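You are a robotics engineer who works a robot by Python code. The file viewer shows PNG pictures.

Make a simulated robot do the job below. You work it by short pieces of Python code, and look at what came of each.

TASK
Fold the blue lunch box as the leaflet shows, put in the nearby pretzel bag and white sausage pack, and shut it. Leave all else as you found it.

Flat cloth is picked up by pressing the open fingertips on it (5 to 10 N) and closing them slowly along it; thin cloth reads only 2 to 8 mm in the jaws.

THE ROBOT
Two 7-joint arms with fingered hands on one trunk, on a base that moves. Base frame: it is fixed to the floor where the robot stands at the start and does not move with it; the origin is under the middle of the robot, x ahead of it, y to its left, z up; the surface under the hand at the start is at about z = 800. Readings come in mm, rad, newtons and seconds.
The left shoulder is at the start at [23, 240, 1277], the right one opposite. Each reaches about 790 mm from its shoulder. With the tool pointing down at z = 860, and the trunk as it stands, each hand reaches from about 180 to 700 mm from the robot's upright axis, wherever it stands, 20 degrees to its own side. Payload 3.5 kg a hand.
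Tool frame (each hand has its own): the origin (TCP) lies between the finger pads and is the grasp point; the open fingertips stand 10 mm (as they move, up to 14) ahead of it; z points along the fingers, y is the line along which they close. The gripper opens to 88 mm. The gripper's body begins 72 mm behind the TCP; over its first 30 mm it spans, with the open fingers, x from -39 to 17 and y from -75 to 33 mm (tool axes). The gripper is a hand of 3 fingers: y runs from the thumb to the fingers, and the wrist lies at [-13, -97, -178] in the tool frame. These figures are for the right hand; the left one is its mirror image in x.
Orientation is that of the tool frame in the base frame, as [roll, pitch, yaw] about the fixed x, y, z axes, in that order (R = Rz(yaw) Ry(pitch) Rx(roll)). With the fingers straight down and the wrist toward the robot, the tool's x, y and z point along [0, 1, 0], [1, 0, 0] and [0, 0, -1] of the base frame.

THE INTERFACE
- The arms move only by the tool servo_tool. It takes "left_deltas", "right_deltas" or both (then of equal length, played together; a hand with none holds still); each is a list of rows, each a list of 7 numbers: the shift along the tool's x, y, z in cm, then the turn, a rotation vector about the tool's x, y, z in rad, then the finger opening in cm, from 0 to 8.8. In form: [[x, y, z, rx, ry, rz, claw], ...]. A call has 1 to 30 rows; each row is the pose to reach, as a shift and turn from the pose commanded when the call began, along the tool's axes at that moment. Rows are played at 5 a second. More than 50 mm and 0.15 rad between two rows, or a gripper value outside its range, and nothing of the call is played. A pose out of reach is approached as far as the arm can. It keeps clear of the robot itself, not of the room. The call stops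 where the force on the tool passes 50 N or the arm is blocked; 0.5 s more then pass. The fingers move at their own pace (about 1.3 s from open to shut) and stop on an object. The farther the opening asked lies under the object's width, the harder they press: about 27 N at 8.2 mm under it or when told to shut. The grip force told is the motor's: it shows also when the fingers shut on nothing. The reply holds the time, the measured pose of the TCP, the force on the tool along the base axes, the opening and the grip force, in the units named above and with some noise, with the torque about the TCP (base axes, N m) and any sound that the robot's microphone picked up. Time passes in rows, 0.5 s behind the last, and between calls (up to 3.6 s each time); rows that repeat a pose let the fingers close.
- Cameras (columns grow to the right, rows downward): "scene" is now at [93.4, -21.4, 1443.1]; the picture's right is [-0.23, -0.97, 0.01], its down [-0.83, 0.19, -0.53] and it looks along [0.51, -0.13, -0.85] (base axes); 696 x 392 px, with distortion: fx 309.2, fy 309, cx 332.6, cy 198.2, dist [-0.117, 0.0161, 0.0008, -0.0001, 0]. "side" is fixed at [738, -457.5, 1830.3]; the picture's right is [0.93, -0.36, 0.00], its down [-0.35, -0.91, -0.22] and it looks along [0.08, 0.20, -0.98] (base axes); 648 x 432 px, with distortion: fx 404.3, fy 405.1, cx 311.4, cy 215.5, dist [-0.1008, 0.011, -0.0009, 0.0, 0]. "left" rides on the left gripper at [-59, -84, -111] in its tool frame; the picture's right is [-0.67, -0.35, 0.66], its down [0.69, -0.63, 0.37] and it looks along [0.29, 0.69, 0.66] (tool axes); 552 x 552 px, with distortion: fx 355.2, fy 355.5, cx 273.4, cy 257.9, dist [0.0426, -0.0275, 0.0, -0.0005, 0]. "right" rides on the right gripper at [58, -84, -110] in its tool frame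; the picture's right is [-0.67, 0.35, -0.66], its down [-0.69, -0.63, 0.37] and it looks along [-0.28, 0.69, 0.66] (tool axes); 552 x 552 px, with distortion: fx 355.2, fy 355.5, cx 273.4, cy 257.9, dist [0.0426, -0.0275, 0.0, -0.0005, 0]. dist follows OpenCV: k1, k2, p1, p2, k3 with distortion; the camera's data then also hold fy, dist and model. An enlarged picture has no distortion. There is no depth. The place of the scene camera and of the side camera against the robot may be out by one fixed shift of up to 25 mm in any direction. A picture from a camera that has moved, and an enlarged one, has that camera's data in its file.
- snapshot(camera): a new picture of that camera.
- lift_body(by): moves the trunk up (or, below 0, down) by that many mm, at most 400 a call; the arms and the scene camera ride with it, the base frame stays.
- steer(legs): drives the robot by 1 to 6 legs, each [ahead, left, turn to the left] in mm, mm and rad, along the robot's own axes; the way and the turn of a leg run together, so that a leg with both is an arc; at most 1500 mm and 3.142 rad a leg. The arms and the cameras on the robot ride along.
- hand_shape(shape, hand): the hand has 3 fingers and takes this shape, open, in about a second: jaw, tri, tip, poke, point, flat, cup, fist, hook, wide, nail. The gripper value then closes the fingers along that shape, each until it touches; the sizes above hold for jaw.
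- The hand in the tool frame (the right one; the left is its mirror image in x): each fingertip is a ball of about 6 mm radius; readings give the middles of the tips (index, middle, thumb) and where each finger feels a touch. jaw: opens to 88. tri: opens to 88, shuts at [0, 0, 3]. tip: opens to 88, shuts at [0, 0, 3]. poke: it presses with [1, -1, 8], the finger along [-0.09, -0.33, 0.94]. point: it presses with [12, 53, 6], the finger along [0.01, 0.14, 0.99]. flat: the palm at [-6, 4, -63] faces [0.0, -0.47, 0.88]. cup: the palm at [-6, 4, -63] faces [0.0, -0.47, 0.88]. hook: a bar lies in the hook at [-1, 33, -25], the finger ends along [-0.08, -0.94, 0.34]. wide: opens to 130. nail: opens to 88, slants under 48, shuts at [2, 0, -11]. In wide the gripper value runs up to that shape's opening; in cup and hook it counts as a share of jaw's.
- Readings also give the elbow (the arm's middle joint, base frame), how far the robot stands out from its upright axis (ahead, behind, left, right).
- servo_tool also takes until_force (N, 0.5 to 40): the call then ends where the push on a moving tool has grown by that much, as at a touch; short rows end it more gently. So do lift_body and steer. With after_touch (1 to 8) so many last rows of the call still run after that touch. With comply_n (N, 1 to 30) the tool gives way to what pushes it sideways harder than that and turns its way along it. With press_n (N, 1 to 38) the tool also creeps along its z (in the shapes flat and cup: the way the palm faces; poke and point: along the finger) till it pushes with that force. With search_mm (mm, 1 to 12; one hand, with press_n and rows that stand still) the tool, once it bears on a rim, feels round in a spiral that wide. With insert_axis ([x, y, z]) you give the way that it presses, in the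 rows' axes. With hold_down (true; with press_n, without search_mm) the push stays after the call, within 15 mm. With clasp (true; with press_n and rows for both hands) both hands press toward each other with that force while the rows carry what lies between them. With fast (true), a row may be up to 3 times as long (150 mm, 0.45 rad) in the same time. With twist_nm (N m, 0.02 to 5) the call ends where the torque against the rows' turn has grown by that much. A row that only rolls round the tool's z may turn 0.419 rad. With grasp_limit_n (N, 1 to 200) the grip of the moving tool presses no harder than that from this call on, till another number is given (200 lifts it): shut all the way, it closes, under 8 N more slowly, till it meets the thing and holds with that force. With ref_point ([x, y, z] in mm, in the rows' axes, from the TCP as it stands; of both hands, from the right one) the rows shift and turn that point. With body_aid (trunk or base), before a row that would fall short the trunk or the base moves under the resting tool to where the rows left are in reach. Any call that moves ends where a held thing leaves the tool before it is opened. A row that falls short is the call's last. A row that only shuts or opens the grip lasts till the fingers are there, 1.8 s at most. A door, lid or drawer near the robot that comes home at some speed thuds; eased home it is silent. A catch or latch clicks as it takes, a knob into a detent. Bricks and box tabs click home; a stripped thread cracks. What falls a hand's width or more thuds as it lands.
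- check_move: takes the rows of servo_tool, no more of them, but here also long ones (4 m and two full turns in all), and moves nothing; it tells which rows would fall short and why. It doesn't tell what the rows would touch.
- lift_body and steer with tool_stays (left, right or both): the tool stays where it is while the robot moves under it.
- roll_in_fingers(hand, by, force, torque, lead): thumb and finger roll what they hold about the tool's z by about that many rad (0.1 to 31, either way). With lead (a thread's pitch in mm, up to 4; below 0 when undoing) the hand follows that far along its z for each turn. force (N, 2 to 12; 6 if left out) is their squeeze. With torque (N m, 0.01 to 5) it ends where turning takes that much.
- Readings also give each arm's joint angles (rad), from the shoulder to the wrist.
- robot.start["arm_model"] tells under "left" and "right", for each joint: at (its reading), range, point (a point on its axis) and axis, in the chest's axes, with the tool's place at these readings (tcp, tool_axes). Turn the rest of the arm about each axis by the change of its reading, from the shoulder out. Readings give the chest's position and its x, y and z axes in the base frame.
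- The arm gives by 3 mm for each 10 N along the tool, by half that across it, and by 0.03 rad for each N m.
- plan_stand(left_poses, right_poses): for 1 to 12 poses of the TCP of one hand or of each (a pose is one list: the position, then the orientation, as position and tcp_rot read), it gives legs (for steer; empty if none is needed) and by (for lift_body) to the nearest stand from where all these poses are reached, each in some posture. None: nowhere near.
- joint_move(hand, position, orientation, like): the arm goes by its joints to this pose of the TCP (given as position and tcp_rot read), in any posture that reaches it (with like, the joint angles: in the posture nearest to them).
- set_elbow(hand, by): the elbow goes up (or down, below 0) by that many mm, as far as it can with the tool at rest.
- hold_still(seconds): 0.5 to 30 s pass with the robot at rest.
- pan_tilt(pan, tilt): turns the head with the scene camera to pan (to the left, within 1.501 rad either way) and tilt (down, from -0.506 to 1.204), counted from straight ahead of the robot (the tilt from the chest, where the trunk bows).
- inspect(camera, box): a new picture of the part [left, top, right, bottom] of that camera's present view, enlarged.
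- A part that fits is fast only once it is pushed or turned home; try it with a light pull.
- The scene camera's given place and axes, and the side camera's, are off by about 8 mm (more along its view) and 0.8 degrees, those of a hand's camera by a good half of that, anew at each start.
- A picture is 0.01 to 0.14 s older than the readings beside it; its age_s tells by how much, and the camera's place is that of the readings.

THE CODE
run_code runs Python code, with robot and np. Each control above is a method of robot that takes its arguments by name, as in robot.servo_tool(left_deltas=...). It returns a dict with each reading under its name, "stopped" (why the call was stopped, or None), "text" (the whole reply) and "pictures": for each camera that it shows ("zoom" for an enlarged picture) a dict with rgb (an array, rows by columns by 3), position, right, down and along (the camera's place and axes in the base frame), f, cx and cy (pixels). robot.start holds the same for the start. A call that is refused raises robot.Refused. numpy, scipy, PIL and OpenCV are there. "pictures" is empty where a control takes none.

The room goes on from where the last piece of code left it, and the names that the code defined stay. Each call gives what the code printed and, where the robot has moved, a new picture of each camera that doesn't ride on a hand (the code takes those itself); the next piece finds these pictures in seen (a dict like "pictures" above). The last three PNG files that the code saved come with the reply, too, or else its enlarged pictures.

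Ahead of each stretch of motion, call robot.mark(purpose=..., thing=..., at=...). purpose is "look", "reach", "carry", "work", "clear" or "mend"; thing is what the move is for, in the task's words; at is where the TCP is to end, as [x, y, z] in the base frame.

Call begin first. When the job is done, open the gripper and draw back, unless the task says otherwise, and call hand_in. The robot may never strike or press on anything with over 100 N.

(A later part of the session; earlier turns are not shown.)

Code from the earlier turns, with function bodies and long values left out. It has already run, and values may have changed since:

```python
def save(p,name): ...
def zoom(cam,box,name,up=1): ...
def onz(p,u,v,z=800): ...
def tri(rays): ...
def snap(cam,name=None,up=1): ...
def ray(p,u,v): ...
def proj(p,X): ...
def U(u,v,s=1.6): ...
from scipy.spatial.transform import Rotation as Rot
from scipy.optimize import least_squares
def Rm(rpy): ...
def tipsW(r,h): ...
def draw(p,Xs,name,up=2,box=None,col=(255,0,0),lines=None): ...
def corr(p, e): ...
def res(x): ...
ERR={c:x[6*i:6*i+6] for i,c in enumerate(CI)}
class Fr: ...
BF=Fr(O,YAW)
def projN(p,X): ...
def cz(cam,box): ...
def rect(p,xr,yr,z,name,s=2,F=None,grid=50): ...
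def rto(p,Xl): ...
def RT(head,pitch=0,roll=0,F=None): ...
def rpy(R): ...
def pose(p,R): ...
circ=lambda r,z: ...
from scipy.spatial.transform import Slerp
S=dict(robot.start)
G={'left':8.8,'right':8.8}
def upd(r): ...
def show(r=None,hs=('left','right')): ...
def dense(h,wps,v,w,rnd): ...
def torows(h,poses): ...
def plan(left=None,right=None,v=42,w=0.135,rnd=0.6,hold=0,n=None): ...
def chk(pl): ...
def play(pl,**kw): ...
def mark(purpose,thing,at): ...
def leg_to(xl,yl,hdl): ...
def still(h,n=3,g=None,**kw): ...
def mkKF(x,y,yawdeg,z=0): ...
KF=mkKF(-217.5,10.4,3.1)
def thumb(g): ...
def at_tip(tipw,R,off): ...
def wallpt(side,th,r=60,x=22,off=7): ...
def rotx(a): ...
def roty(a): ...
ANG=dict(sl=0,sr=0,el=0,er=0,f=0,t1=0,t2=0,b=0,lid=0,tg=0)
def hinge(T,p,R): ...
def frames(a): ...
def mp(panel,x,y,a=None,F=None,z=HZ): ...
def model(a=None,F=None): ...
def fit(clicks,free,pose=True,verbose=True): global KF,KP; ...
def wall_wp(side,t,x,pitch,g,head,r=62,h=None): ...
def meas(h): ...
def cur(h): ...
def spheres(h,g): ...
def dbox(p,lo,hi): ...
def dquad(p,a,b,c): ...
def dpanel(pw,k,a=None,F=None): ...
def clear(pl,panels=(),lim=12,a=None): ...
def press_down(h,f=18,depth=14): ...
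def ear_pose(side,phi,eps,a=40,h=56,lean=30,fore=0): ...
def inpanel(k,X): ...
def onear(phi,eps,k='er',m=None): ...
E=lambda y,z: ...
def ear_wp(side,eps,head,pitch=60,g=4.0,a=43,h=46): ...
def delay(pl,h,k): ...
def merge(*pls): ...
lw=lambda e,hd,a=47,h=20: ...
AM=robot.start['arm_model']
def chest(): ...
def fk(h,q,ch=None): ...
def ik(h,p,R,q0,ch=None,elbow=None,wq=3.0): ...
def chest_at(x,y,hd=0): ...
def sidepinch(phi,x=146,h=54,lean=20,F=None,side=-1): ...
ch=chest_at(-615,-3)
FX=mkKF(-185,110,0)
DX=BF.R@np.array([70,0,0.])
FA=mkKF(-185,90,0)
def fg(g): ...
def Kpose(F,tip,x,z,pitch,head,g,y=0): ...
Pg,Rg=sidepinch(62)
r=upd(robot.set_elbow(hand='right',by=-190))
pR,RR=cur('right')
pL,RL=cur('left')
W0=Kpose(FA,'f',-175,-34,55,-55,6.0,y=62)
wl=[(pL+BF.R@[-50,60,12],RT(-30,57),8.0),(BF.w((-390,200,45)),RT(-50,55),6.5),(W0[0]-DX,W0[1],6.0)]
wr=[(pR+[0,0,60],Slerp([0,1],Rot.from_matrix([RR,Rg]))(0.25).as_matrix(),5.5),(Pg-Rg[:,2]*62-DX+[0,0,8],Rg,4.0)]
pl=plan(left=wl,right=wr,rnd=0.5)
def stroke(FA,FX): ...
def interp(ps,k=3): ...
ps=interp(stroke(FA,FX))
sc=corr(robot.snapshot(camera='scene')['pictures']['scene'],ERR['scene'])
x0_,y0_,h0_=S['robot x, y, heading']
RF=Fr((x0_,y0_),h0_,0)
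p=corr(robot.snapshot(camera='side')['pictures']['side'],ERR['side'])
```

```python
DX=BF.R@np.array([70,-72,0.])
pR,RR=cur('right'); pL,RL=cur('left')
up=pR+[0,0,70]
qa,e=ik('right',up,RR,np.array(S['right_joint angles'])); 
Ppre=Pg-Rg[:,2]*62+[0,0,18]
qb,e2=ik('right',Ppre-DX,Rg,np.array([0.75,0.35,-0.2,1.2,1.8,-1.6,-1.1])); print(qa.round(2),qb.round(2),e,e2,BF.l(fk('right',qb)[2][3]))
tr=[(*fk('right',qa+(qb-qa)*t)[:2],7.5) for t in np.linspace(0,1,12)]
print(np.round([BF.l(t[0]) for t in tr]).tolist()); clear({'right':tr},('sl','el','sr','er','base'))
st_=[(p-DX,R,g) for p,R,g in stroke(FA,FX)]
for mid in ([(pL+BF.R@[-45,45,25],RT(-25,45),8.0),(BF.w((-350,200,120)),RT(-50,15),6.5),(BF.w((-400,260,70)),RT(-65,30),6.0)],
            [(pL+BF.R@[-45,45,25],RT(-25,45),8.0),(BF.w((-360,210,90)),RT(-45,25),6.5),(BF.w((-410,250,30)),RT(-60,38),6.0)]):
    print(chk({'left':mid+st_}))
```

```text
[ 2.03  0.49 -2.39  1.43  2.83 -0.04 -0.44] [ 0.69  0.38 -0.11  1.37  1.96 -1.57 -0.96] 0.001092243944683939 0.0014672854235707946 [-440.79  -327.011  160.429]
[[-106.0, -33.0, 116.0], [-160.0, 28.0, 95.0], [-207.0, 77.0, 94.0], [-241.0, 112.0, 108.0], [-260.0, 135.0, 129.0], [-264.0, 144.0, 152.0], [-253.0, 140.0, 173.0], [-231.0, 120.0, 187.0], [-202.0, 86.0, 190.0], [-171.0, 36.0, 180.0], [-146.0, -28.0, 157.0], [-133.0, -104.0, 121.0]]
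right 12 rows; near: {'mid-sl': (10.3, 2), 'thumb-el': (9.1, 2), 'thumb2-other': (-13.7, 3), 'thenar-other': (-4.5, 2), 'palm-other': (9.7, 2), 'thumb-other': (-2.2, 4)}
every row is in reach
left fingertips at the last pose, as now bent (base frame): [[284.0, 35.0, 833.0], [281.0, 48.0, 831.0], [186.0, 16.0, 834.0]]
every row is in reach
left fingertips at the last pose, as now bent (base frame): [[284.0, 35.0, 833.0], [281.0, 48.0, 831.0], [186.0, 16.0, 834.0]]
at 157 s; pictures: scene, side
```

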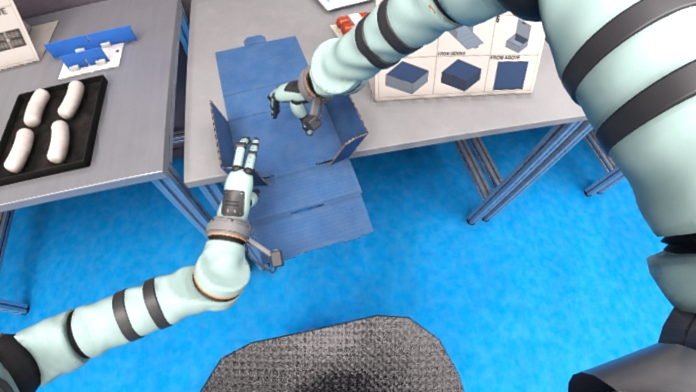

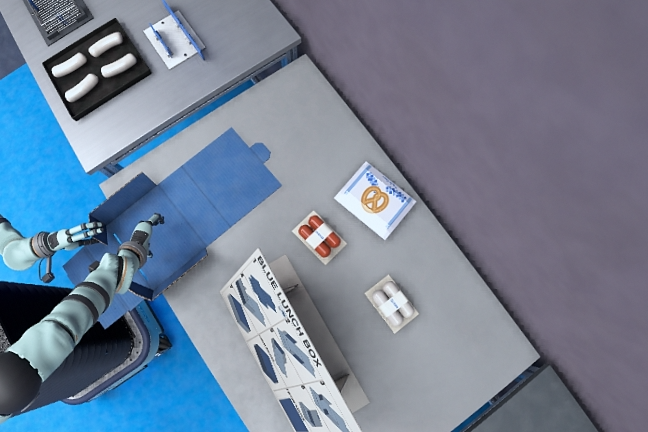

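```python
def ikz(h,p,R,q0,z,ch=None):
    rg=np.array(AM[h]['range']); q0=np.clip(q0,rg[:,0]+.01,rg[:,1]-.01)
    def rs(q):
        pp,RR,pts=fk(h,q,ch); return np.r_[pp-p,200*Rot.from_matrix(R.T@RR).as_rotvec(),0.3*(BF.l(pts[3])[2]-z),0.2*(q-q0)]
    s=least_squares(rs,q0,bounds=(rg[:,0],rg[:,1])); return s.x,np.linalg.norm(s.fun[:6])
Rm_=RT(75,0,roll=0); 
for nm,(p_,R_) in dict(pre=(Ppre-DX,Rg),mid=(BF.w((-115,-60,125)),sidepinch(90,lean=8)[1]),mid2=(BF.w((-115,-60,125)),RT(70,0))).items():
    q=qb
    for z in(200,260,320,380):
        q,e=ikz('right',p_,R_,q,z)
        tr=np.array([BF.l(fk('right',qa+(q-qa)*t)[0]) for t in np.linspace(0,1,12)])
        print(nm,z,q.round(2),round(e,1),'len',np.linalg.norm(np.diff(tr,axis=0),axis=1).sum().round(),'minz',tr[:,2].min().round(),'maxy',tr[:,1].max().round())
```

```text
pre 200 [ 0.76  0.63 -0.45  1.38  2.16 -1.23 -1.11] 0.0 len 420.0 minz 90.0 maxy 94.0
pre 260 [ 0.93  0.84 -0.87  1.39  2.49 -0.92 -1.37] 0.0 len 267.0 minz 90.0 maxy 37.0
pre 320 [ 1.13  0.95 -1.24  1.4   2.86 -0.75 -1.65] 1.3 len 174.0 minz 90.0 maxy -4.0
pre 380 [ 1.18  0.97 -1.31  1.44  2.86 -0.7  -1.65] 9.0 len 162.0 minz 91.0 maxy -11.0
mid 200 [ 1.    0.    0.14  1.17  1.44 -2.22 -0.54] 0.6 len 681.0 minz 106.0 maxy 187.0
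mid 260 [ 1.11  0.47 -0.64  1.18  1.89 -1.59 -0.6 ] 0.0 len 351.0 minz 103.0 maxy 89.0
mid 320 [ 1.3   0.64 -1.09  1.18  2.16 -1.25 -0.74] 0.0 len 210.0 minz 106.0 maxy 38.0
mid 380 [ 1.53  0.7  -1.54  1.19  2.49 -0.98 -0.96] 0.0 len 105.0 minz 110.0 maxy -4.0
mid2 200 [ 0.94  0.19 -0.16  1.28  1.44 -1.89 -0.11] 0.0 len 574.0 minz 101.0 maxy 156.0
mid2 260 [ 1.09  0.53 -0.71  1.29  1.72 -1.43 -0.11] 0.0 len 346.0 minz 99.0 maxy 83.0
mid2 320 [ 1.29  0.69 -1.11  1.3   1.93 -1.11 -0.19] 0.0 len 218.0 minz 103.0 maxy 37.0
mid2 380 [ 1.52  0.75 -1.52  1.31  2.19 -0.82 -0.35] 0.0 len 119.0 minz 109.0 maxy -0.0
at 157 s; pictures: none, as the robot has not moved
```

```python
q,e=ikz('right',Ppre-DX,Rg,qb,255)
up=pR+[0,0,80]
qa,_=ik('right',up,RR,np.array(S['right_joint angles']))
tr=[(*fk('right',qa+(q-qa)*t)[:2],4.0) for t in np.linspace(0,1,12)]; clear({'right':tr},('sl','el','sr','er','base'))
mark('reach','right side wall',Pg)
pl=plan(left=[(pL+BF.R@[-45,45,25],RT(-25,45),8.0),(BF.w((-360,210,90)),RT(-45,25),6.5),(BF.w((-410,250,30)),RT(-60,38),6.0),st_[0]],right=[(up,RR,4.0)],rnd=0.7)
pl['right']=plan(right=[(up,RR,4.0)],n=5)['right']; pl=merge(pl)
clear(pl,('sl','el','f','t2'))
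r=play(pl); show(r)
r=upd(robot.joint_move(hand='right',position=[float(v) for v in Ppre-DX],orientation=[float(v) for v in rpy(Rg)],like=[float(v) for v in q])); show(r,('right',))
```

```text
right 12 rows; near: {'idx-other': (3.7, 4), 'mid-other': (8.1, 5), 'thumb-other': (7.0, 5)}
left 12 rows; near: {}
right 12 rows; near: {}
 | left hand out of reach, approached as far as the arm can: row 8 (row 8: joint 7 at its end (1 is at the shoulder); short by 7.0 mm and 0.035 rad)
 | left joints allow a turn about the tool's z of: [0.0, -0.873]
 | right joints allow a turn about the tool's z of: [0.175, -1.222]
left tcp [-387.8  233.5   54.7] y [ 0.51 -0.67  0.53] z [ 0.31 -0.43 -0.85] F [-0.6 -0.4 -0.4] w 61.7 g 0.1 elbow [-567.  530.  390.]
   tips [[-371.7, 204.8, 71.7], [-361.6, 212.8, 71.5], [-406.3, 258.1, 31.8]] q [0.74, 1.64, -1.73, 2.24, -1.77, -0.63, 3.0]
right tcp [-106.5  -32.   125.7] y [0.71 0.7  0.04] z [ 0.03  0.02 -1.  ] F [ 0.5 -0.  -0.7] w 38.6 g 0.0 elbow [-341. -243.  498.]
   tips [[-91.6, -10.5, 123.3], [-81.7, -20.3, 123.7], [-124.6, -50.4, 121.9]] q [2.04, 0.5, -2.38, 1.45, 2.53, -0.06, -0.13]
t 160.3 robot [-685.4   -2.8] -0.2 chest [-684.   -2.  382.]
right tcp [-132.3 -104.5  120.9] y [-0.08  0.88  0.47] z [ 0.3   0.47 -0.83] F [-0.1  0.4 -0.5] w 38.6 g 0.1 elbow [-421. -411.  248.]
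   tips [[-138.0, -80.1, 128.7], [-124.9, -81.1, 133.2], [-129.1, -126.0, 106.4]] q [0.89, 0.81, -0.78, 1.39, 2.42, -0.98, -1.3]
t 162.7 robot [-685.4   -2.8] -0.2 chest [-681.   -4.  379.]
at 163 s; pictures: scene, side
```

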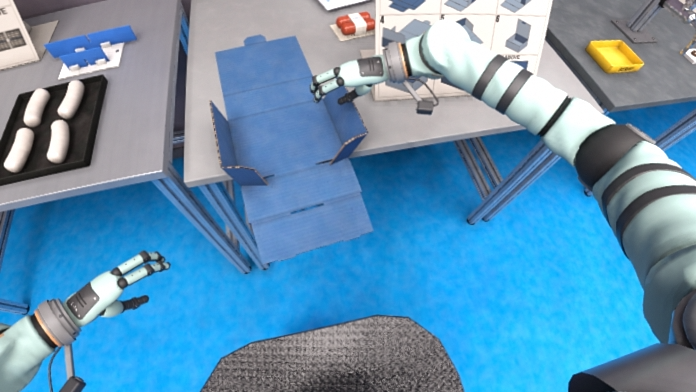

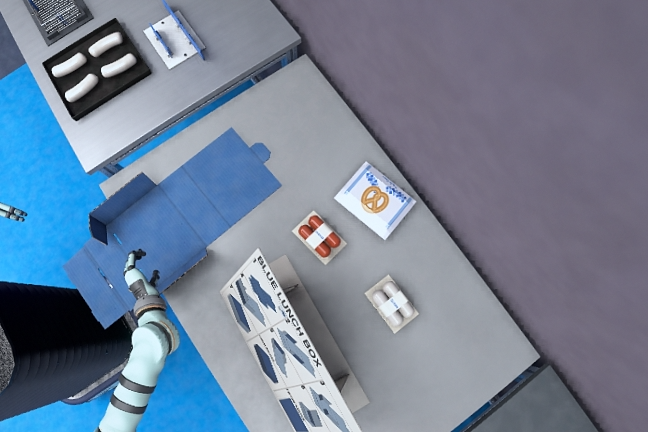

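```python
qL=np.array(S['left_joint angles'])
for nm,(p_,R_,g_) in dict(W0=st_[0]).items():
  for z in(100,130,160,200):
    q,e=ikz('left',p_,R_,np.array([-0.45,0.17,0.07,1.63,2.45,-1.46,-1.65]),z)
    trp=[(*fk('left',qL+(q-qL)*t)[:2],6.0) for t in np.linspace(0,1,14)]; tr=np.array([BF.l(t[0]) for t in trp])
    print(nm,z,q.round(2),round(e,1),'len',np.linalg.norm(np.diff(tr,axis=0),axis=1).sum().round(),tr.round(0)[::2].tolist()); clear({'left':trp},('sl','el','f','t2'),lim=40)
```

```text
W0 100 [-0.37  0.12  0.37  1.53  2.53 -1.82 -1.41] 0.0 len 597.0 [[-387.0, 233.0, 56.0], [-277.0, 233.0, 54.0], [-221.0, 279.0, 17.0], [-251.0, 319.0, -59.0], [-338.0, 299.0, -124.0], [-412.0, 240.0, -133.0], [-437.0, 217.0, -91.0]]
left 14 rows; near: {'idx-next': (14.2, 4), 'mid-next': (10.2, 4), 'pip-next': (12.4, 5)}
W0 130 [-0.42  0.43  0.02  1.52  2.75 -1.46 -1.75] 0.0 len 602.0 [[-387.0, 233.0, 56.0], [-300.0, 258.0, 26.0], [-273.0, 310.0, -34.0], [-325.0, 338.0, -110.0], [-415.0, 305.0, -159.0], [-472.0, 235.0, -151.0], [-460.0, 209.0, -95.0]]
left 14 rows; near: {}
W0 160 [-0.43  0.55 -0.11  1.53  2.86 -1.34 -1.88] 1.7 len 616.0 [[-387.0, 233.0, 56.0], [-309.0, 268.0, 18.0], [-294.0, 323.0, -48.0], [-354.0, 348.0, -122.0], [-444.0, 310.0, -164.0], [-494.0, 236.0, -151.0], [-469.0, 208.0, -93.0]]
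left 14 rows; near: {}
W0 200 [-0.44  0.58 -0.13  1.56  2.86 -1.29 -1.9 ] 5.7 len 607.0 [[-387.0, 233.0, 56.0], [-312.0, 268.0, 17.0], [-299.0, 322.0, -50.0], [-360.0, 345.0, -122.0], [-449.0, 307.0, -162.0], [-497.0, 235.0, -148.0], [-471.0, 208.0, -91.0]]
left 14 rows; near: {}
at 163 s; pictures: none, as the robot has not moved
```

```python
W0=Kpose(FA,'f',-178,-34,52,-64,6.0,y=70); p_,R_=W0[0]-DX,W0[1]
q,e=ikz('left',p_,R_,np.array([-0.45,0.17,0.07,1.63,2.45,-1.46,-1.65]),125)
trp=[(*fk('left',qL+(q-qL)*t)[:2],6.0) for t in np.linspace(0,1,14)]; print(q.round(2),np.round([BF.l(t[0]) for t in trp])[::2].tolist()); clear({'left':trp},('sl','el','f','t2'),lim=40)
mark('reach','front wall',W0[0])
r=upd(robot.joint_move(hand='left',position=[float(v) for v in p_],orientation=[float(v) for v in rpy(R_)],like=[float(v) for v in q])); G['left']=6.0; show(r,('left',))
r=upd(robot.steer(legs=[leg_to(-615,-75,0)])); show(r)
z_=cz('scene',[120,70,400,300]); draw(z_,tipsW(S,'right'),'b.png',1.8,lines=model())
z2=cz('side',[50,150,230,350]); draw(z2,tipsW(S,'right'),'c.png',1.6,lines=model())
```

```text
[-0.36  0.45  0.09  1.49  2.68 -1.64 -1.56] [[-387.0, 233.0, 56.0], [-290.0, 260.0, 37.0], [-251.0, 320.0, -14.0], [-295.0, 362.0, -89.0], [-387.0, 341.0, -145.0], [-454.0, 273.0, -147.0], [-457.0, 233.0, -97.0]]
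left 14 rows; near: {'mid-next': (39.3, 4)}
left tcp [-444.   252.1  -60.6] y [ 0.27 -0.56  0.79] z [ 0.35 -0.71 -0.62] F [-0.8  0.7  0.1] w 61.7 g 0.1 elbow [-753.  361.  125.]
   tips [[-438.1, 226.0, -32.5], [-425.8, 233.7, -33.7], [-453.1, 271.4, -92.6]] q [-0.36, 0.43, 0.11, 1.49, 2.67, -1.66, -1.54]
t 167.6 robot [-685.4   -2.8] -0.2 chest [-683.   -3.  379.]
left tcp [-374.   180.5  -60.9] y [ 0.27 -0.55  0.79] z [ 0.35 -0.71 -0.62] F [-0.1 -0.4  0.1] w 61.7 g 0.1 elbow [-685.  285.  123.]
   tips [[-367.9, 154.5, -32.8], [-355.7, 162.2, -34.0], [-383.1, 199.7, -92.9]] q [-0.36, 0.43, 0.11, 1.49, 2.67, -1.66, -1.54]
right tcp [ -62.7 -179.   120.9] y [-0.08  0.88  0.47] z [ 0.29  0.47 -0.83] F [-0.4  0.5  0.6] w 38.6 g 0.1 elbow [-347. -488.  249.]
   tips [[-68.4, -154.6, 128.7], [-55.3, -155.5, 133.2], [-59.4, -200.5, 106.5]] q [0.89, 0.81, -0.78, 1.39, 2.42, -0.98, -1.3]
t 169.3 robot [-618.4  -77.9] 0.0 chest [-613.  -78.  379.]
at 169 s; pictures: scene, side, b.png, c.png
```

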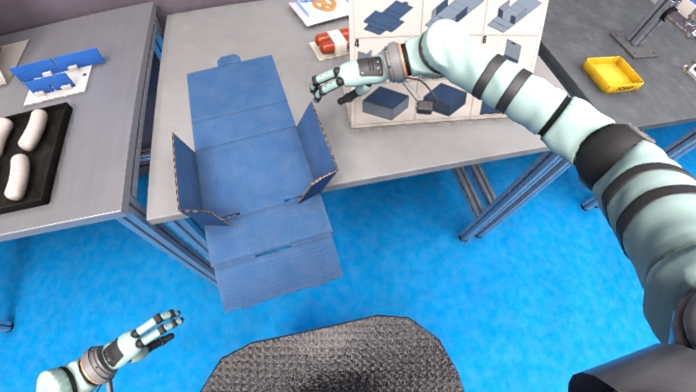

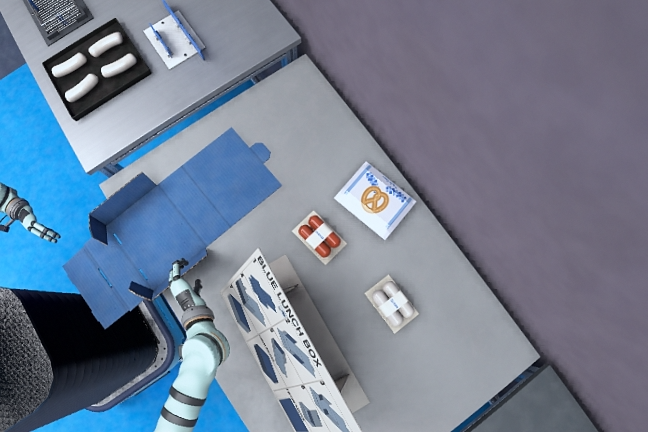

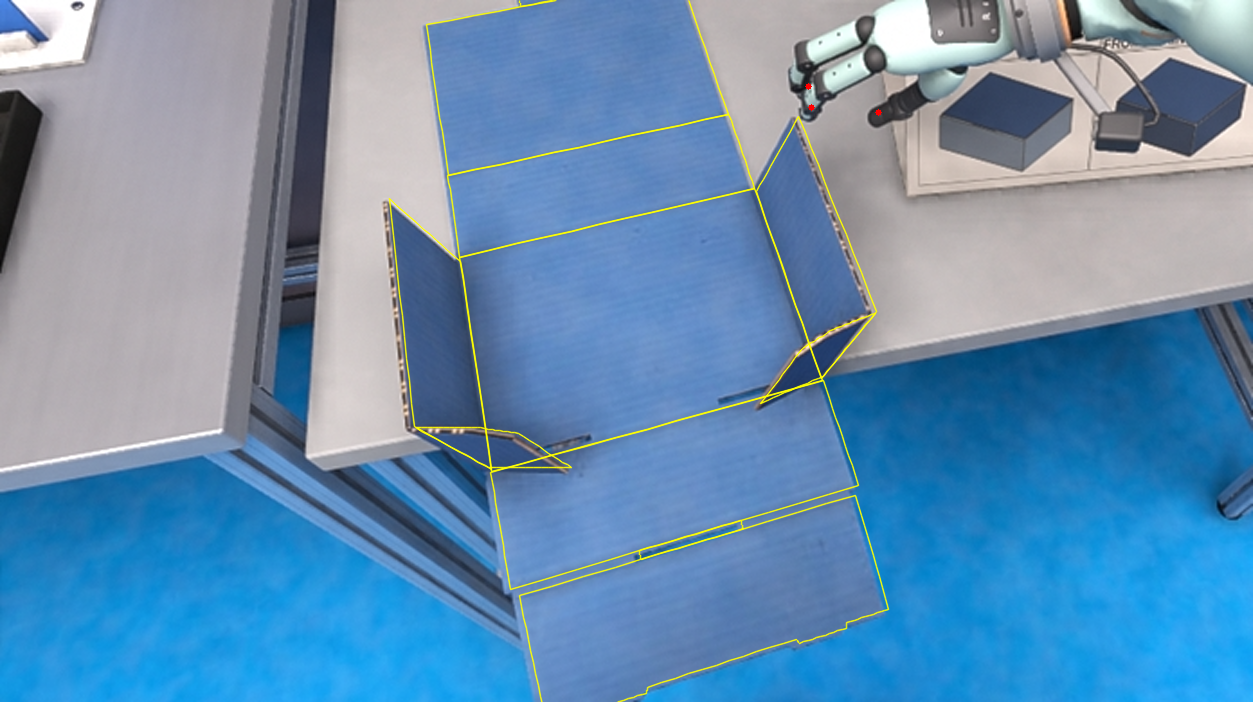

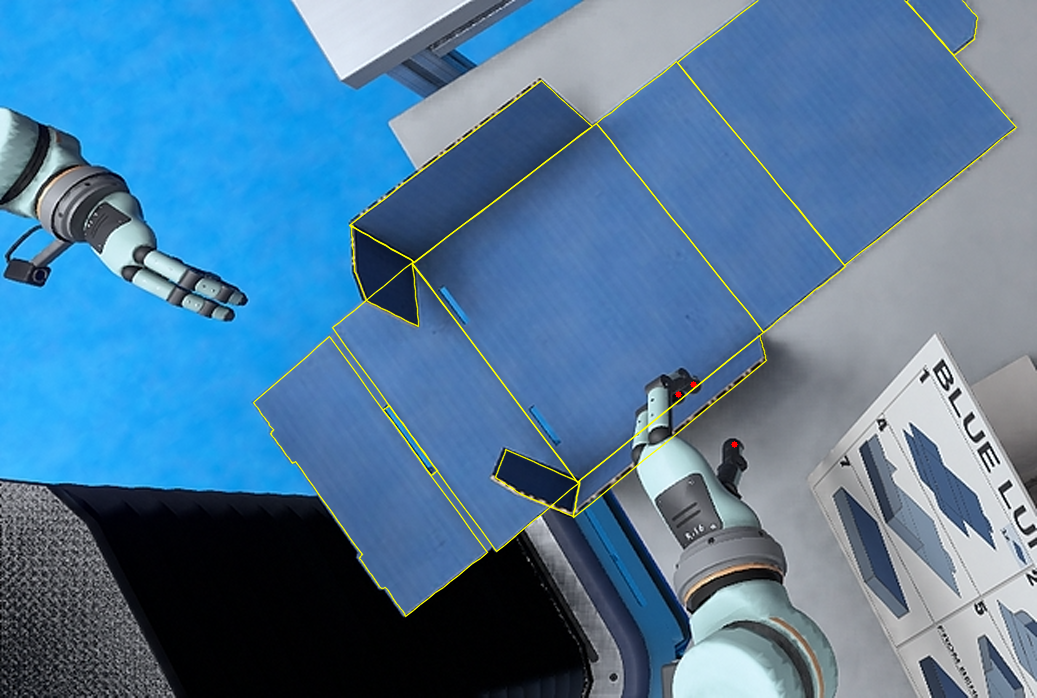

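```python
Pg,Rg=sidepinch(62,x=143,h=54)
pl=plan(right=[(Pg-Rg[:,2]*40,Rg,4.0),(Pg,Rg,3.0,18)],v=25,rnd=0.3); clear(pl,('sr','er')); print(chk(pl))
mark('reach','right side wall',Pg)
r=play(pl); r=still('right',3,g=0.0,grasp_limit_n=26); show(r,('right',))
def lerpF(A_,B_,t): 
    a=np.r_[BF.l(A_.o)[:2],np.degrees(A_.yaw-BF.yaw)]; b=np.r_[BF.l(B_.o)[:2],np.degrees(B_.yaw-BF.yaw)]; return mkKF(*(a+(b-a)*t))
wps=[(*sidepinch(62+10*min(1,2*t),x=143,h=54,F=lerpF(KF,FA,t)),0.0) for t in(0.25,.5,.75,1)]
pl=plan(right=wps,v=14,rnd=0.3); print(len(pl['right']),chk(pl))
```

```text
right 5 rows; near: {}
every row is in reach
right fingertips at the last pose, as now bent (base frame): [[502.0, -219.0, 860.0], [516.0, -217.0, 864.0], [522.0, -262.0, 837.0]]
 | left_mean force: [0.15, -0.05, -0.09]
 | right_mean force: [0.03, 0.25, 0.07]
 | right_touch: [[4.3, -0.4, 2.8], [-11.5, 0.3, 3.2], [0.2, -2.6, 3.1]]
 | right joints allow a turn about the tool's z of: [1.571, -3.316]
right tcp [ -48.6 -146.    52.4] y [-0.09  0.88  0.47] z [ 0.29  0.47 -0.83] F [ 0.5  0.9 -0.1] w 0.3 g 25.7 elbow [-338. -435.  214.]
   tips [[-52.9, -141.7, 50.2], [-37.0, -142.8, 54.7], [-47.6, -149.8, 47.8]] q [0.87, 0.6, -0.78, 1.13, 2.39, -1.01, -1.46]
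t 172.5 robot [-618.6  -77.8] 0.0 chest [-614.  -79.  379.]
9 every row is in reach
right fingertips at the last pose, as now bent (base frame): [[490.0, -134.0, 851.0], [505.0, -131.0, 857.0], [496.0, -142.0, 851.0]]
at 173 s; pictures: scene, side
```

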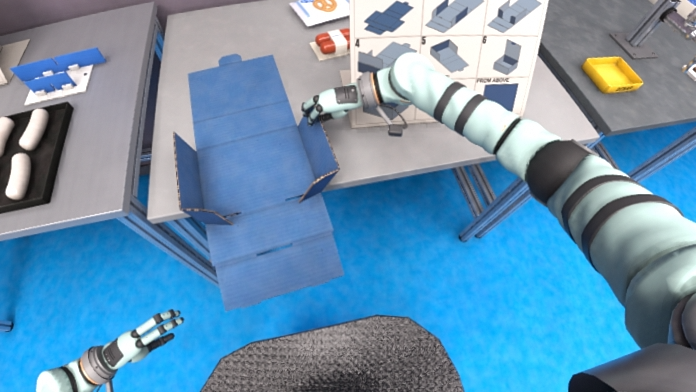

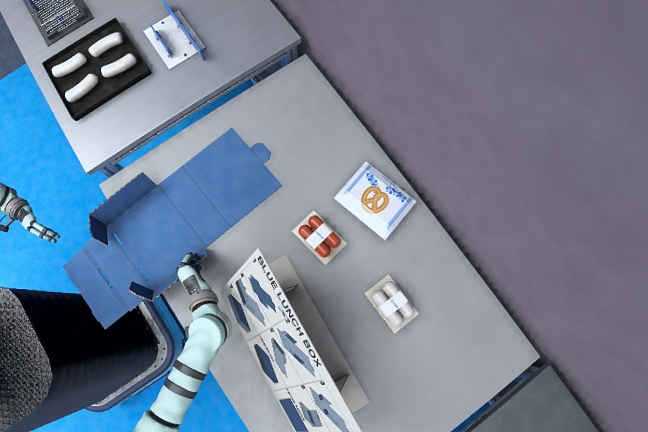

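```python
mark('carry','blue lunch box',wps[-1][0])
r=play(pl); show(r,('right',))
KF=FA; KP=[-185,90,0]; ANG['sr']=72
z_=cz('scene',[80,50,360,300]); draw(z_,tipsW(S,'right'),'b.png',1.8,lines=model())
z2=cz('side',[30,100,260,310]); draw(z2,tipsW(S,'right'),'c.png',1.8,lines=model())
```

```text
| right_touch: [[4.9, -0.3, 3.2], [-8.6, -0.5, 3.9], [-0.1, -2.7, 1.2]]
 | right joints allow a turn about the tool's z of: [0.175, -1.047]
right tcp [-40.9 -38.5  52.6] y [0.   0.95 0.31] z [ 0.35  0.29 -0.89] F [-1.1 -1.1  5.4] w 0.3 g 26.0 elbow [-294. -375.  248.]
   tips [[-44.3, -33.9, 49.7], [-31.5, -35.5, 54.6], [-40.7, -43.5, 50.4]] q [1.11, 0.48, -1.11, 1.17, 1.96, -0.61, -1.05]
t 174.8 robot [-618.7  -77.7] 0.0 chest [-615.  -78.  379.]
at 175 s; pictures: scene, side, b.png, c.png
```

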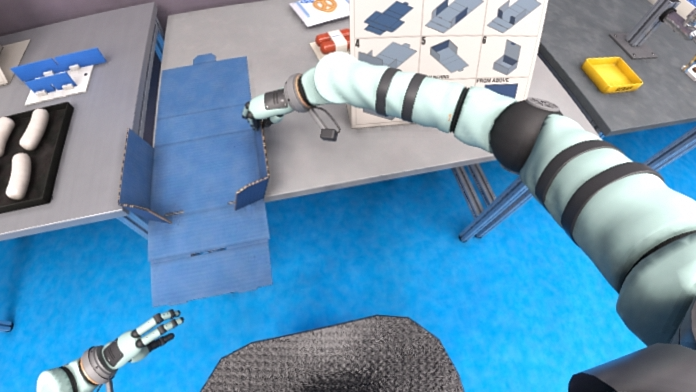

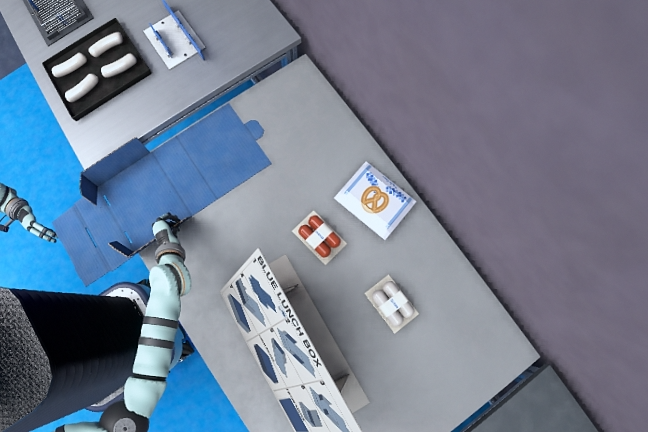

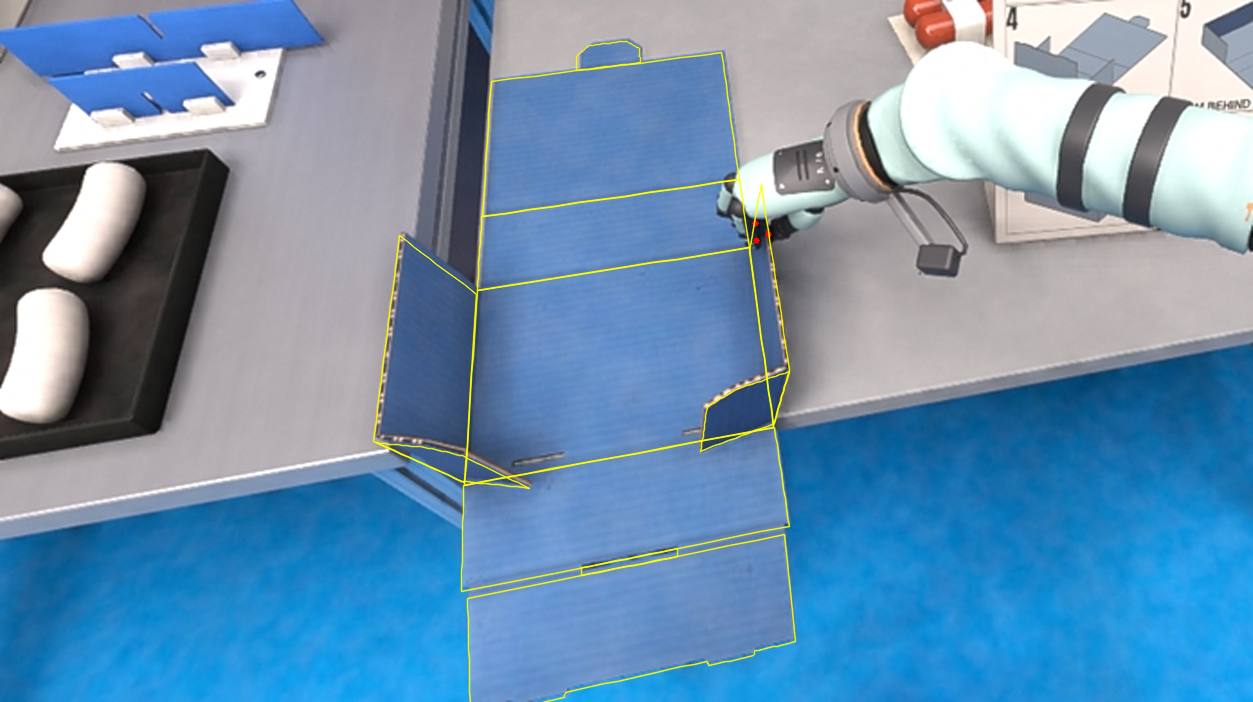

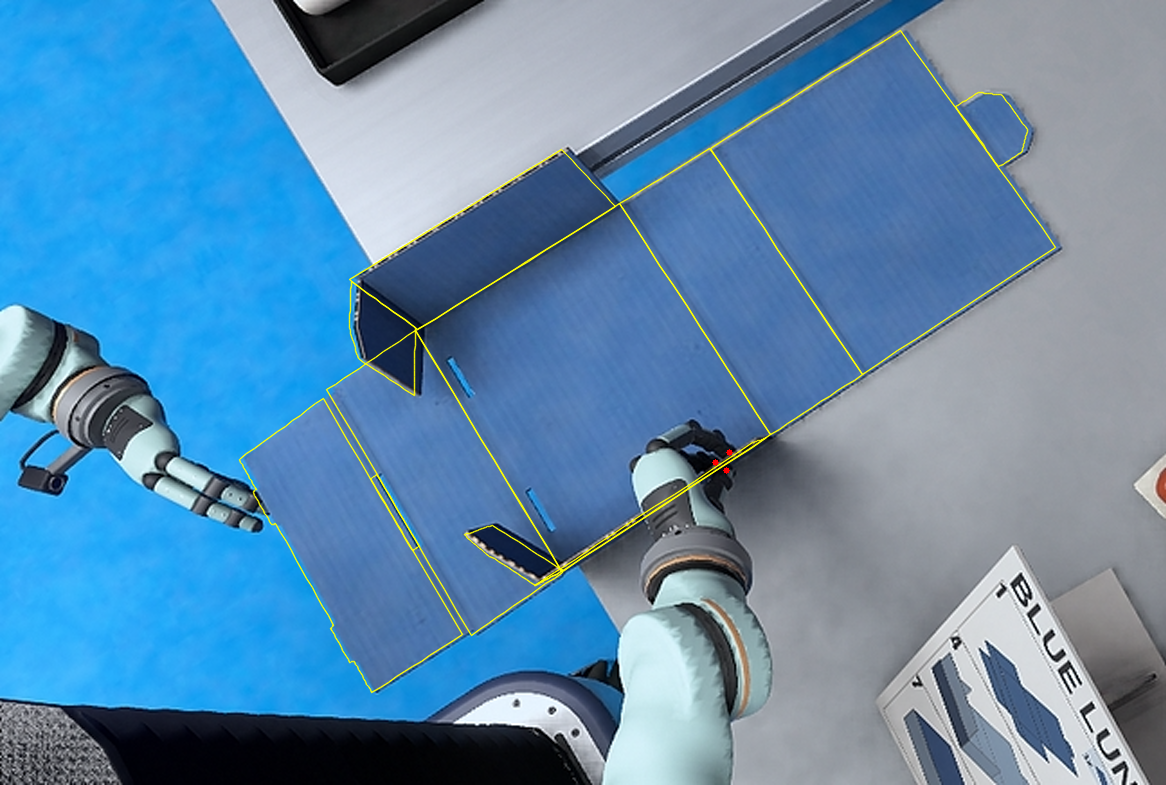

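```python
from scipy.optimize import minimize
KP=[-183.5,90,0]; KF=FA=mkKF(*KP); FX=mkKF(-183.5,110,0)
def hand_pts(h,p,R,g):
    sp=spheres(h,g); d={n:(p+R@c,r) for n,c,r in sp}; out=[(n,)+d[n] for n in d if n not in('pip','mcp')]
    m=1 if h=='right' else -1; o=g*5+6
    for t in(0.33,0.66,1): out.append(('fing',p+R@(np.array([-2*m,o,2.5])*(1-t)+np.array([-2*m,0.5*o+26,-35])*t),8))
    out.append(('mcp',p+R@np.array([-2*m,24,-72]),13)); out.append(('prox',p+R@np.array([-2*m,0.25*o+25,-53]),10))
    return out
def chain(psi,beta):
    d=lambda a:np.array([-np.cos(np.radians(a)),np.sin(np.radians(a))])
    a=np.array([-1.5,.9]); b=a+78.8*d(psi); c=b+5.7*d(psi+beta/2); e=c+76*d(psi+beta); return [a,b,c,e]
def dseg(p,a,b):
    t=np.clip((p-a)@(b-a)/((b-a)@(b-a)),0,1); return np.linalg.norm(p-a-t*(b-a)),t
def simstroke(ps,F,kt=0.35,x0=(-4,0),verbose=True):
    x=np.array(x0,float); prev=None; log=[]
    for i,(p,R,g) in enumerate(interp(ps,4)):
        pts=[(n,F.l(c)[[0,2]],r) for n,c,r in hand_pts('left',p,R,g) if abs(F.l(c)[1])<110+0.5*r]
        def pen(x):
            a,b,c,e=chain(*x); return [(n,k,r+.8-dseg(q,*s)[0],dseg(q,*s)[1]) for n,q,r in pts for k,s in(('f',(a,b)),('i',(c,e)))]
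        E=lambda x:(x[0]+4)**2+kt*x[1]**2+3000*sum(max(0,d)**2 for n,k,d,t in pen(x))+1e3*max(0,x[0]-90)**2
        x=minimize(E,x,method='L-BFGS-B',bounds=[(x[0]-7,x[0]+12),(x[1]-10,x[1]+16)]).x
        if i%4==0: log.append((i//4,round(x[0]),round(x[1]),[(n,k,round(t,2)) for n,k,d,t in pen(x) if d>0]))
    if verbose:
        for l in log: print(l)
    return log
Y=-8
wA=[Kpose(FA,'f',-160,-38,54,-63,6,y=30),Kpose(FA,'f',-135,-26,56,-61,6,y=Y),Kpose(FA,'f',-112,26,64,-57,6,y=Y),Kpose(FA,'f',-86,68,74,-52,6,y=Y),Kpose(FA,'t',-58,28,80,-48,6,y=Y),Kpose(FA,'t',-38,42,80,-45,6.4,y=Y),Kpose(FA,'t',-9.5,50,78,-42,7,y=Y)]
plA=plan(left=wA,v=17,rnd=0.5); print(len(plA['left']),chk(plA)); clear(plA)
for kt in(0.35,1.0): print('kt',kt); simstroke(plA['left'],FA,kt)
```

```text
19 every row is in reach
left fingertips at the last pose, as now bent (base frame): [[331.0, -70.0, 927.0], [338.0, -56.0, 927.0], [320.0, -57.0, 854.0]]
left 19 rows; near: {}
kt 0.35
(0, -4, 0, [])
(1, -4, 0, [])
(2, -4, 0, [])
(3, -1, 4, [])
(4, 0, 6, [('prox', 'i', np.float64(1.0))])
(5, 2, 9, [('mcp', 'i', np.float64(1.0))])
(6, 5, 13, [('mcp', 'i', np.float64(0.99))])
(7, 10, 16, [])
(8, 15, 22, [('fing', 'i', np.float64(0.65))])
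(9, 20, 25, [('mid', 'i', np.float64(0.21)), ('fing', 'i', np.float64(0.64))])
(10, 31, 18, [('mid', 'i', np.float64(0.19))])
(11, 40, 24, [('mid', 'i', np.float64(0.2))])
(12, 48, 29, [('mid', 'i', np.float64(0.19))])
(13, 55, 38, [('mid', 'i', np.float64(0.22))])
(14, 42, 82, [('mid', 'i', np.float64(0.54))])
(15, 46, 82, [('mid', 'i', np.float64(0.69)), ('thumb', 'f', np.float64(0.71))])
(16, 63, 64, [('mid', 'i', np.float64(0.62)), ('thumb', 'f', np.float64(0.66))])
(17, 81, 39, [('mid', 'i', np.float64(0.58)), ('thumb', 'f', np.float64(0.62))])
(18, 90, 23, [('mid', 'i', np.float64(0.6)), ('thumb', 'f', np.float64(0.62))])
kt 1.0
(0, -4, 0, [])
(1, -4, 0, [])
(2, -4, 0, [])
(3, -1, 2, [])
(4, 2, 3, [('prox', 'i', np.float64(1.0))])
(5, 5, 4, [('mcp', 'i', np.float64(1.0))])
(6, 8, 6, [('mcp', 'i', np.float64(0.99))])
(7, 14, 7, [('fing', 'i', np.float64(0.67))])
(8, 20, 9, [('fing', 'i', np.float64(0.64))])
(9, 25, 11, [('fing', 'i', np.float64(0.63))])
(10, 33, 8, [('mid', 'i', np.float64(0.2)), ('fing', 'i', np.float64(0.63))])
(11, 43, 9, [('mid', 'i', np.float64(0.2))])
(12, 52, 10, [('mid', 'i', np.float64(0.2))])
(13, 60, 12, [('mid', 'i', np.float64(0.21))])
(14, 67, 16, [('mid', 'i', np.float64(0.26))])
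(15, 74, 19, [])
(16, 78, 28, [('mid', 'i', np.float64(0.45))])
(17, 82, 35, [('mid', 'i', np.float64(0.57))])
(18, 90, 23, [('mid', 'i', np.float64(0.6)), ('thumb', 'f', np.float64(0.62))])
at 175 s; pictures: scene, side
```

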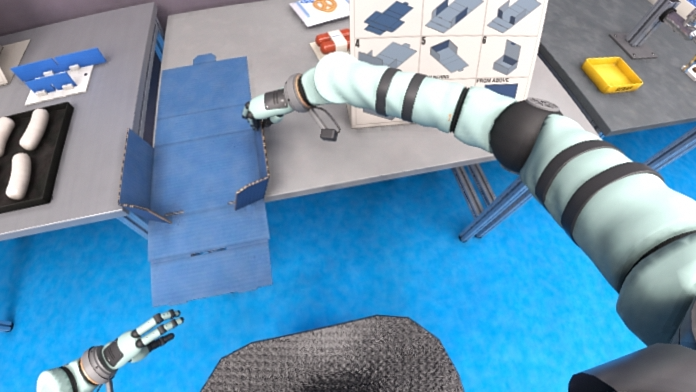

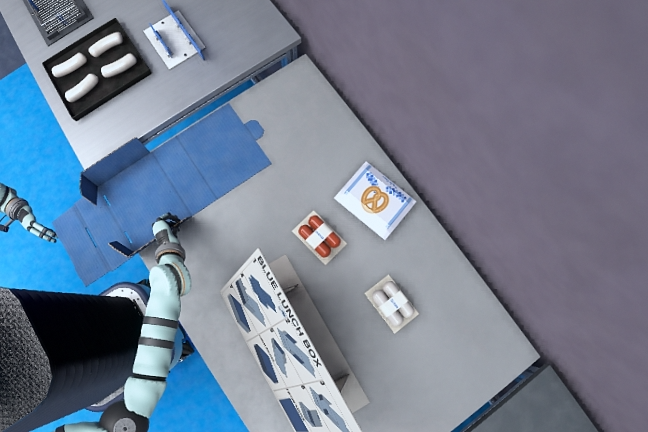

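```python
wA=[Kpose(FA,'f',-160,-38,54,-63,6,y=30),Kpose(FA,'f',-135,-26,56,-61,6,y=Y),Kpose(FA,'f',-108,18,64,-57,5.5,y=Y),Kpose(FA,'f',-76,42,70,-53,4.8,y=Y),Kpose(FA,'f',-50,56,76,-49,4.5,y=Y),Kpose(FA,'f',-27,67,80,-46,4.5,y=Y),Kpose(FA,'f',-13,76,84,-44,4.5,y=Y),Kpose(FA,'t',-10.5,32,85,-43,5,y=Y),Kpose(FA,'t',-10.5,48,82,-42,6.5,y=Y)]
plA=plan(left=wA,v=16,rnd=0.4); print(len(plA['left']),chk(plA)); clear(plA)
for kt in(0.25,0.6): print('kt',kt); simstroke(plA['left'],FA,kt)
wB=[Kpose(FX,'t',-9.5,48,82,-42,6.5,y=Y),Kpose(FX,'t',-9.5,50,55,-36,7.6,y=Y),Kpose(FX,'t',-9.5,45,35,-24,6.8,y=Y),Kpose(FX,'t',-9.5,36,17,-10,4.8,y=Y),Kpose(FX,'t',-9.5,32,0,0,1,y=Y)]
print(chk({'left':plA['left'][::2]+[plA['left'][-1]]+interp(wB,4)}))
print(chk({'right':[(*sidepinch(72+18*t,x=143,h=54,F=lerpF(FA,FX,t)),0.) for t in np.linspace(.2,1,5)]}))
```

```text
20 every row is in reach
left fingertips at the last pose, as now bent (base frame): [[325.0, -67.0, 924.0], [332.0, -54.0, 924.0], [319.0, -57.0, 850.0]]
left 20 rows; near: {}
kt 0.25
(0, -4, 0, [])
(1, -4, 0, [])
(2, -4, 0, [])
(3, -2, 4, [])
(4, -1, 7, [])
(5, 1, 10, [('mcp', 'i', np.float64(1.0))])
(6, 3, 14, [])
(7, 7, 17, [('fing', 'i', np.float64(0.65))])
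(8, 11, 23, [])
(9, 15, 29, [])
(10, 24, 23, [('mid', 'i', np.float64(0.0)), ('fing', 'i', np.float64(0.44))])
(11, 34, 12, [('mid', 'f', np.float64(1.0)), ('fing', 'i', np.float64(0.36))])
(12, 45, 0, [('mid', 'f', np.float64(0.93))])
(13, 57, 0, [('mid', 'f', np.float64(0.87))])
(14, 70, 0, [('mid', 'f', np.float64(0.85))])
(15, 82, 0, [('mid', 'f', np.float64(0.88))])
(16, 91, 0, [('mid', 'f', np.float64(0.97))])
(17, 90, 48, [('mid', 'i', np.float64(0.06))])
(18, 88, 28, [('mid', 'i', np.float64(0.37)), ('thumb', 'f', np.float64(0.53))])
(19, 89, 23, [('mid', 'i', np.float64(0.51)), ('thumb', 'f', np.float64(0.6))])
kt 0.6
(0, -4, 0, [])
(1, -4, 0, [])
(2, -4, 0, [])
(3, -1, 2, [('fing', 'i', np.float64(1.0))])
(4, 0, 5, [])
(5, 2, 8, [])
(6, 5, 8, [])
(7, 9, 10, [])
(8, 15, 12, [('fing', 'i', np.float64(0.59))])
(9, 21, 14, [])
(10, 26, 16, [('fing', 'i', np.float64(0.43))])
(11, 34, 12, [('mid', 'f', np.float64(1.0)), ('fing', 'i', np.float64(0.36))])
(12, 45, 0, [('mid', 'f', np.float64(0.93))])
(13, 57, 0, [('mid', 'f', np.float64(0.87))])
(14, 70, 0, [('mid', 'f', np.float64(0.85))])
(15, 82, 0, [('mid', 'f', np.float64(0.88))])
(16, 91, 0, [('mid', 'f', np.float64(0.97))])
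(17, 90, 48, [('mid', 'i', np.float64(0.06))])
(18, 88, 28, [('mid', 'i', np.float64(0.37)), ('thumb', 'f', np.float64(0.53))])
(19, 89, 23, [('mid', 'i', np.float64(0.51)), ('thumb', 'f', np.float64(0.6))])
every row is in reach
left fingertips at the last pose, as now bent (base frame): [[362.0, -31.0, 832.0], [359.0, -17.0, 832.0], [288.0, -43.0, 832.0]]
every row is in reach
right fingertips at the last pose, as now bent (base frame): [[481.0, -99.0, 854.0], [494.0, -95.0, 859.0], [487.0, -107.0, 858.0]]
at 175 s; pictures: scene, side
```

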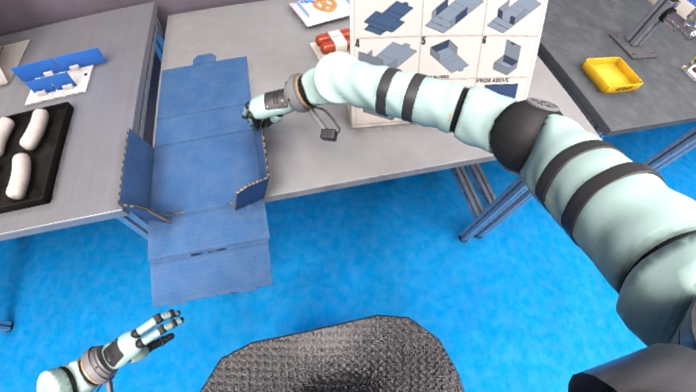

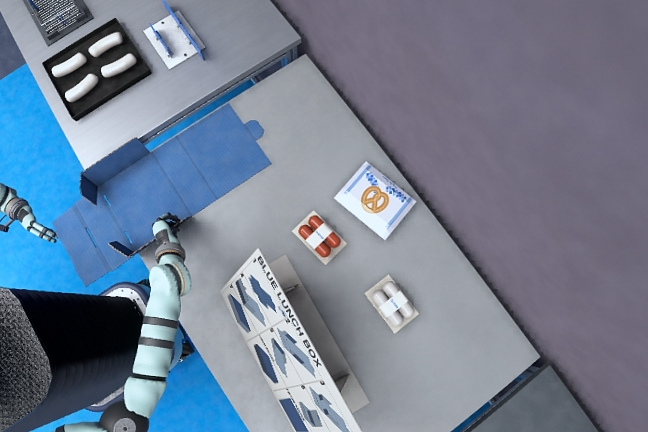

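```python
Y=-40
wA=[Kpose(FA,'f',-160,-38,54,-63,6,y=15),Kpose(FA,'f',-135,-26,56,-61,6,y=Y),Kpose(FA,'f',-108,18,64,-57,5.5,y=Y),Kpose(FA,'f',-76,42,70,-53,4.8,y=Y),Kpose(FA,'f',-52,55,76,-49,4.5,y=Y)]
wA2=[Kpose(FA,'f',-31,66,80,-46,4.5,y=Y),Kpose(FA,'f',-18,76,84,-44,4.5,y=Y),Kpose(FA,'t',-14,32,85,-43,5,y=Y),Kpose(FA,'t',-11.5,48,82,-42,6.5,y=Y)]
pR,RR=cur('right')
plA=plan(left=wA,right=[(pR+[0,0,-1.3],RR,0.0)],v=17,rnd=0.4); clear(plA)
print(chk({'left':plA['left']+wA2}))
mark('work','front wall',wA2[-1][0])
r=play(plA); show(r)
z_=cz('scene',[80,50,360,330]); draw(z_,tipsW(S,'left'),'b.png',1.8,lines=model(dict(ANG,f=57,t1=5,t2=5)))
z2=cz('side',[30,120,210,290]); draw(z2,tipsW(S,'left'),'c.png',1.8,lines=model(dict(ANG,f=57,t1=5,t2=5)))
```

```text
left 16 rows; near: {}
right 16 rows; near: {}
every row is in reach
left fingertips at the last pose, as now bent (base frame): [[332.0, -99.0, 924.0], [339.0, -85.0, 924.0], [325.0, -88.0, 850.0]]
 | left_touch: [-, [10.3, 44.8, -4.5], -]
 | right_touch: [[6.1, 1.0, 3.9], [-3.0, -0.9, 7.6], [1.3, -4.4, 1.8]]
 | left joints allow a turn about the tool's z of: [2.793, -2.443]
 | right joints allow a turn about the tool's z of: [0.175, -1.047]
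left tcp [-241.9   56.8   27.9] y [ 0.16 -0.18  0.97] z [ 0.64 -0.73 -0.24] F [-2.3  1.  -2.7] w 43.7 g 0.1 elbow [-630.  168.   79.]
   tips [[-239.8, 46.7, 54.0], [-229.3, 55.7, 54.5], [-245.7, 60.8, -0.7]] q [-0.16, 0.02, 0.1, 1.57, 2.6, -1.41, -1.66]
right tcp [-42.3 -38.9  54.3] y [0.   0.95 0.31] z [ 0.35  0.29 -0.89] F [3.3 0.3 4.7] w 0.3 g 25.8 elbow [-298. -380.  247.]
   tips [[-44.8, -34.0, 50.9], [-35.0, -36.5, 55.7], [-44.5, -44.9, 50.7]] q [1.1, 0.48, -1.11, 1.18, 1.95, -0.6, -1.05]
t 178.4 robot [-618.6  -77.8] 0.0 chest [-613.  -79.  379.]
at 178 s; pictures: scene, side, b.png, c.png
```

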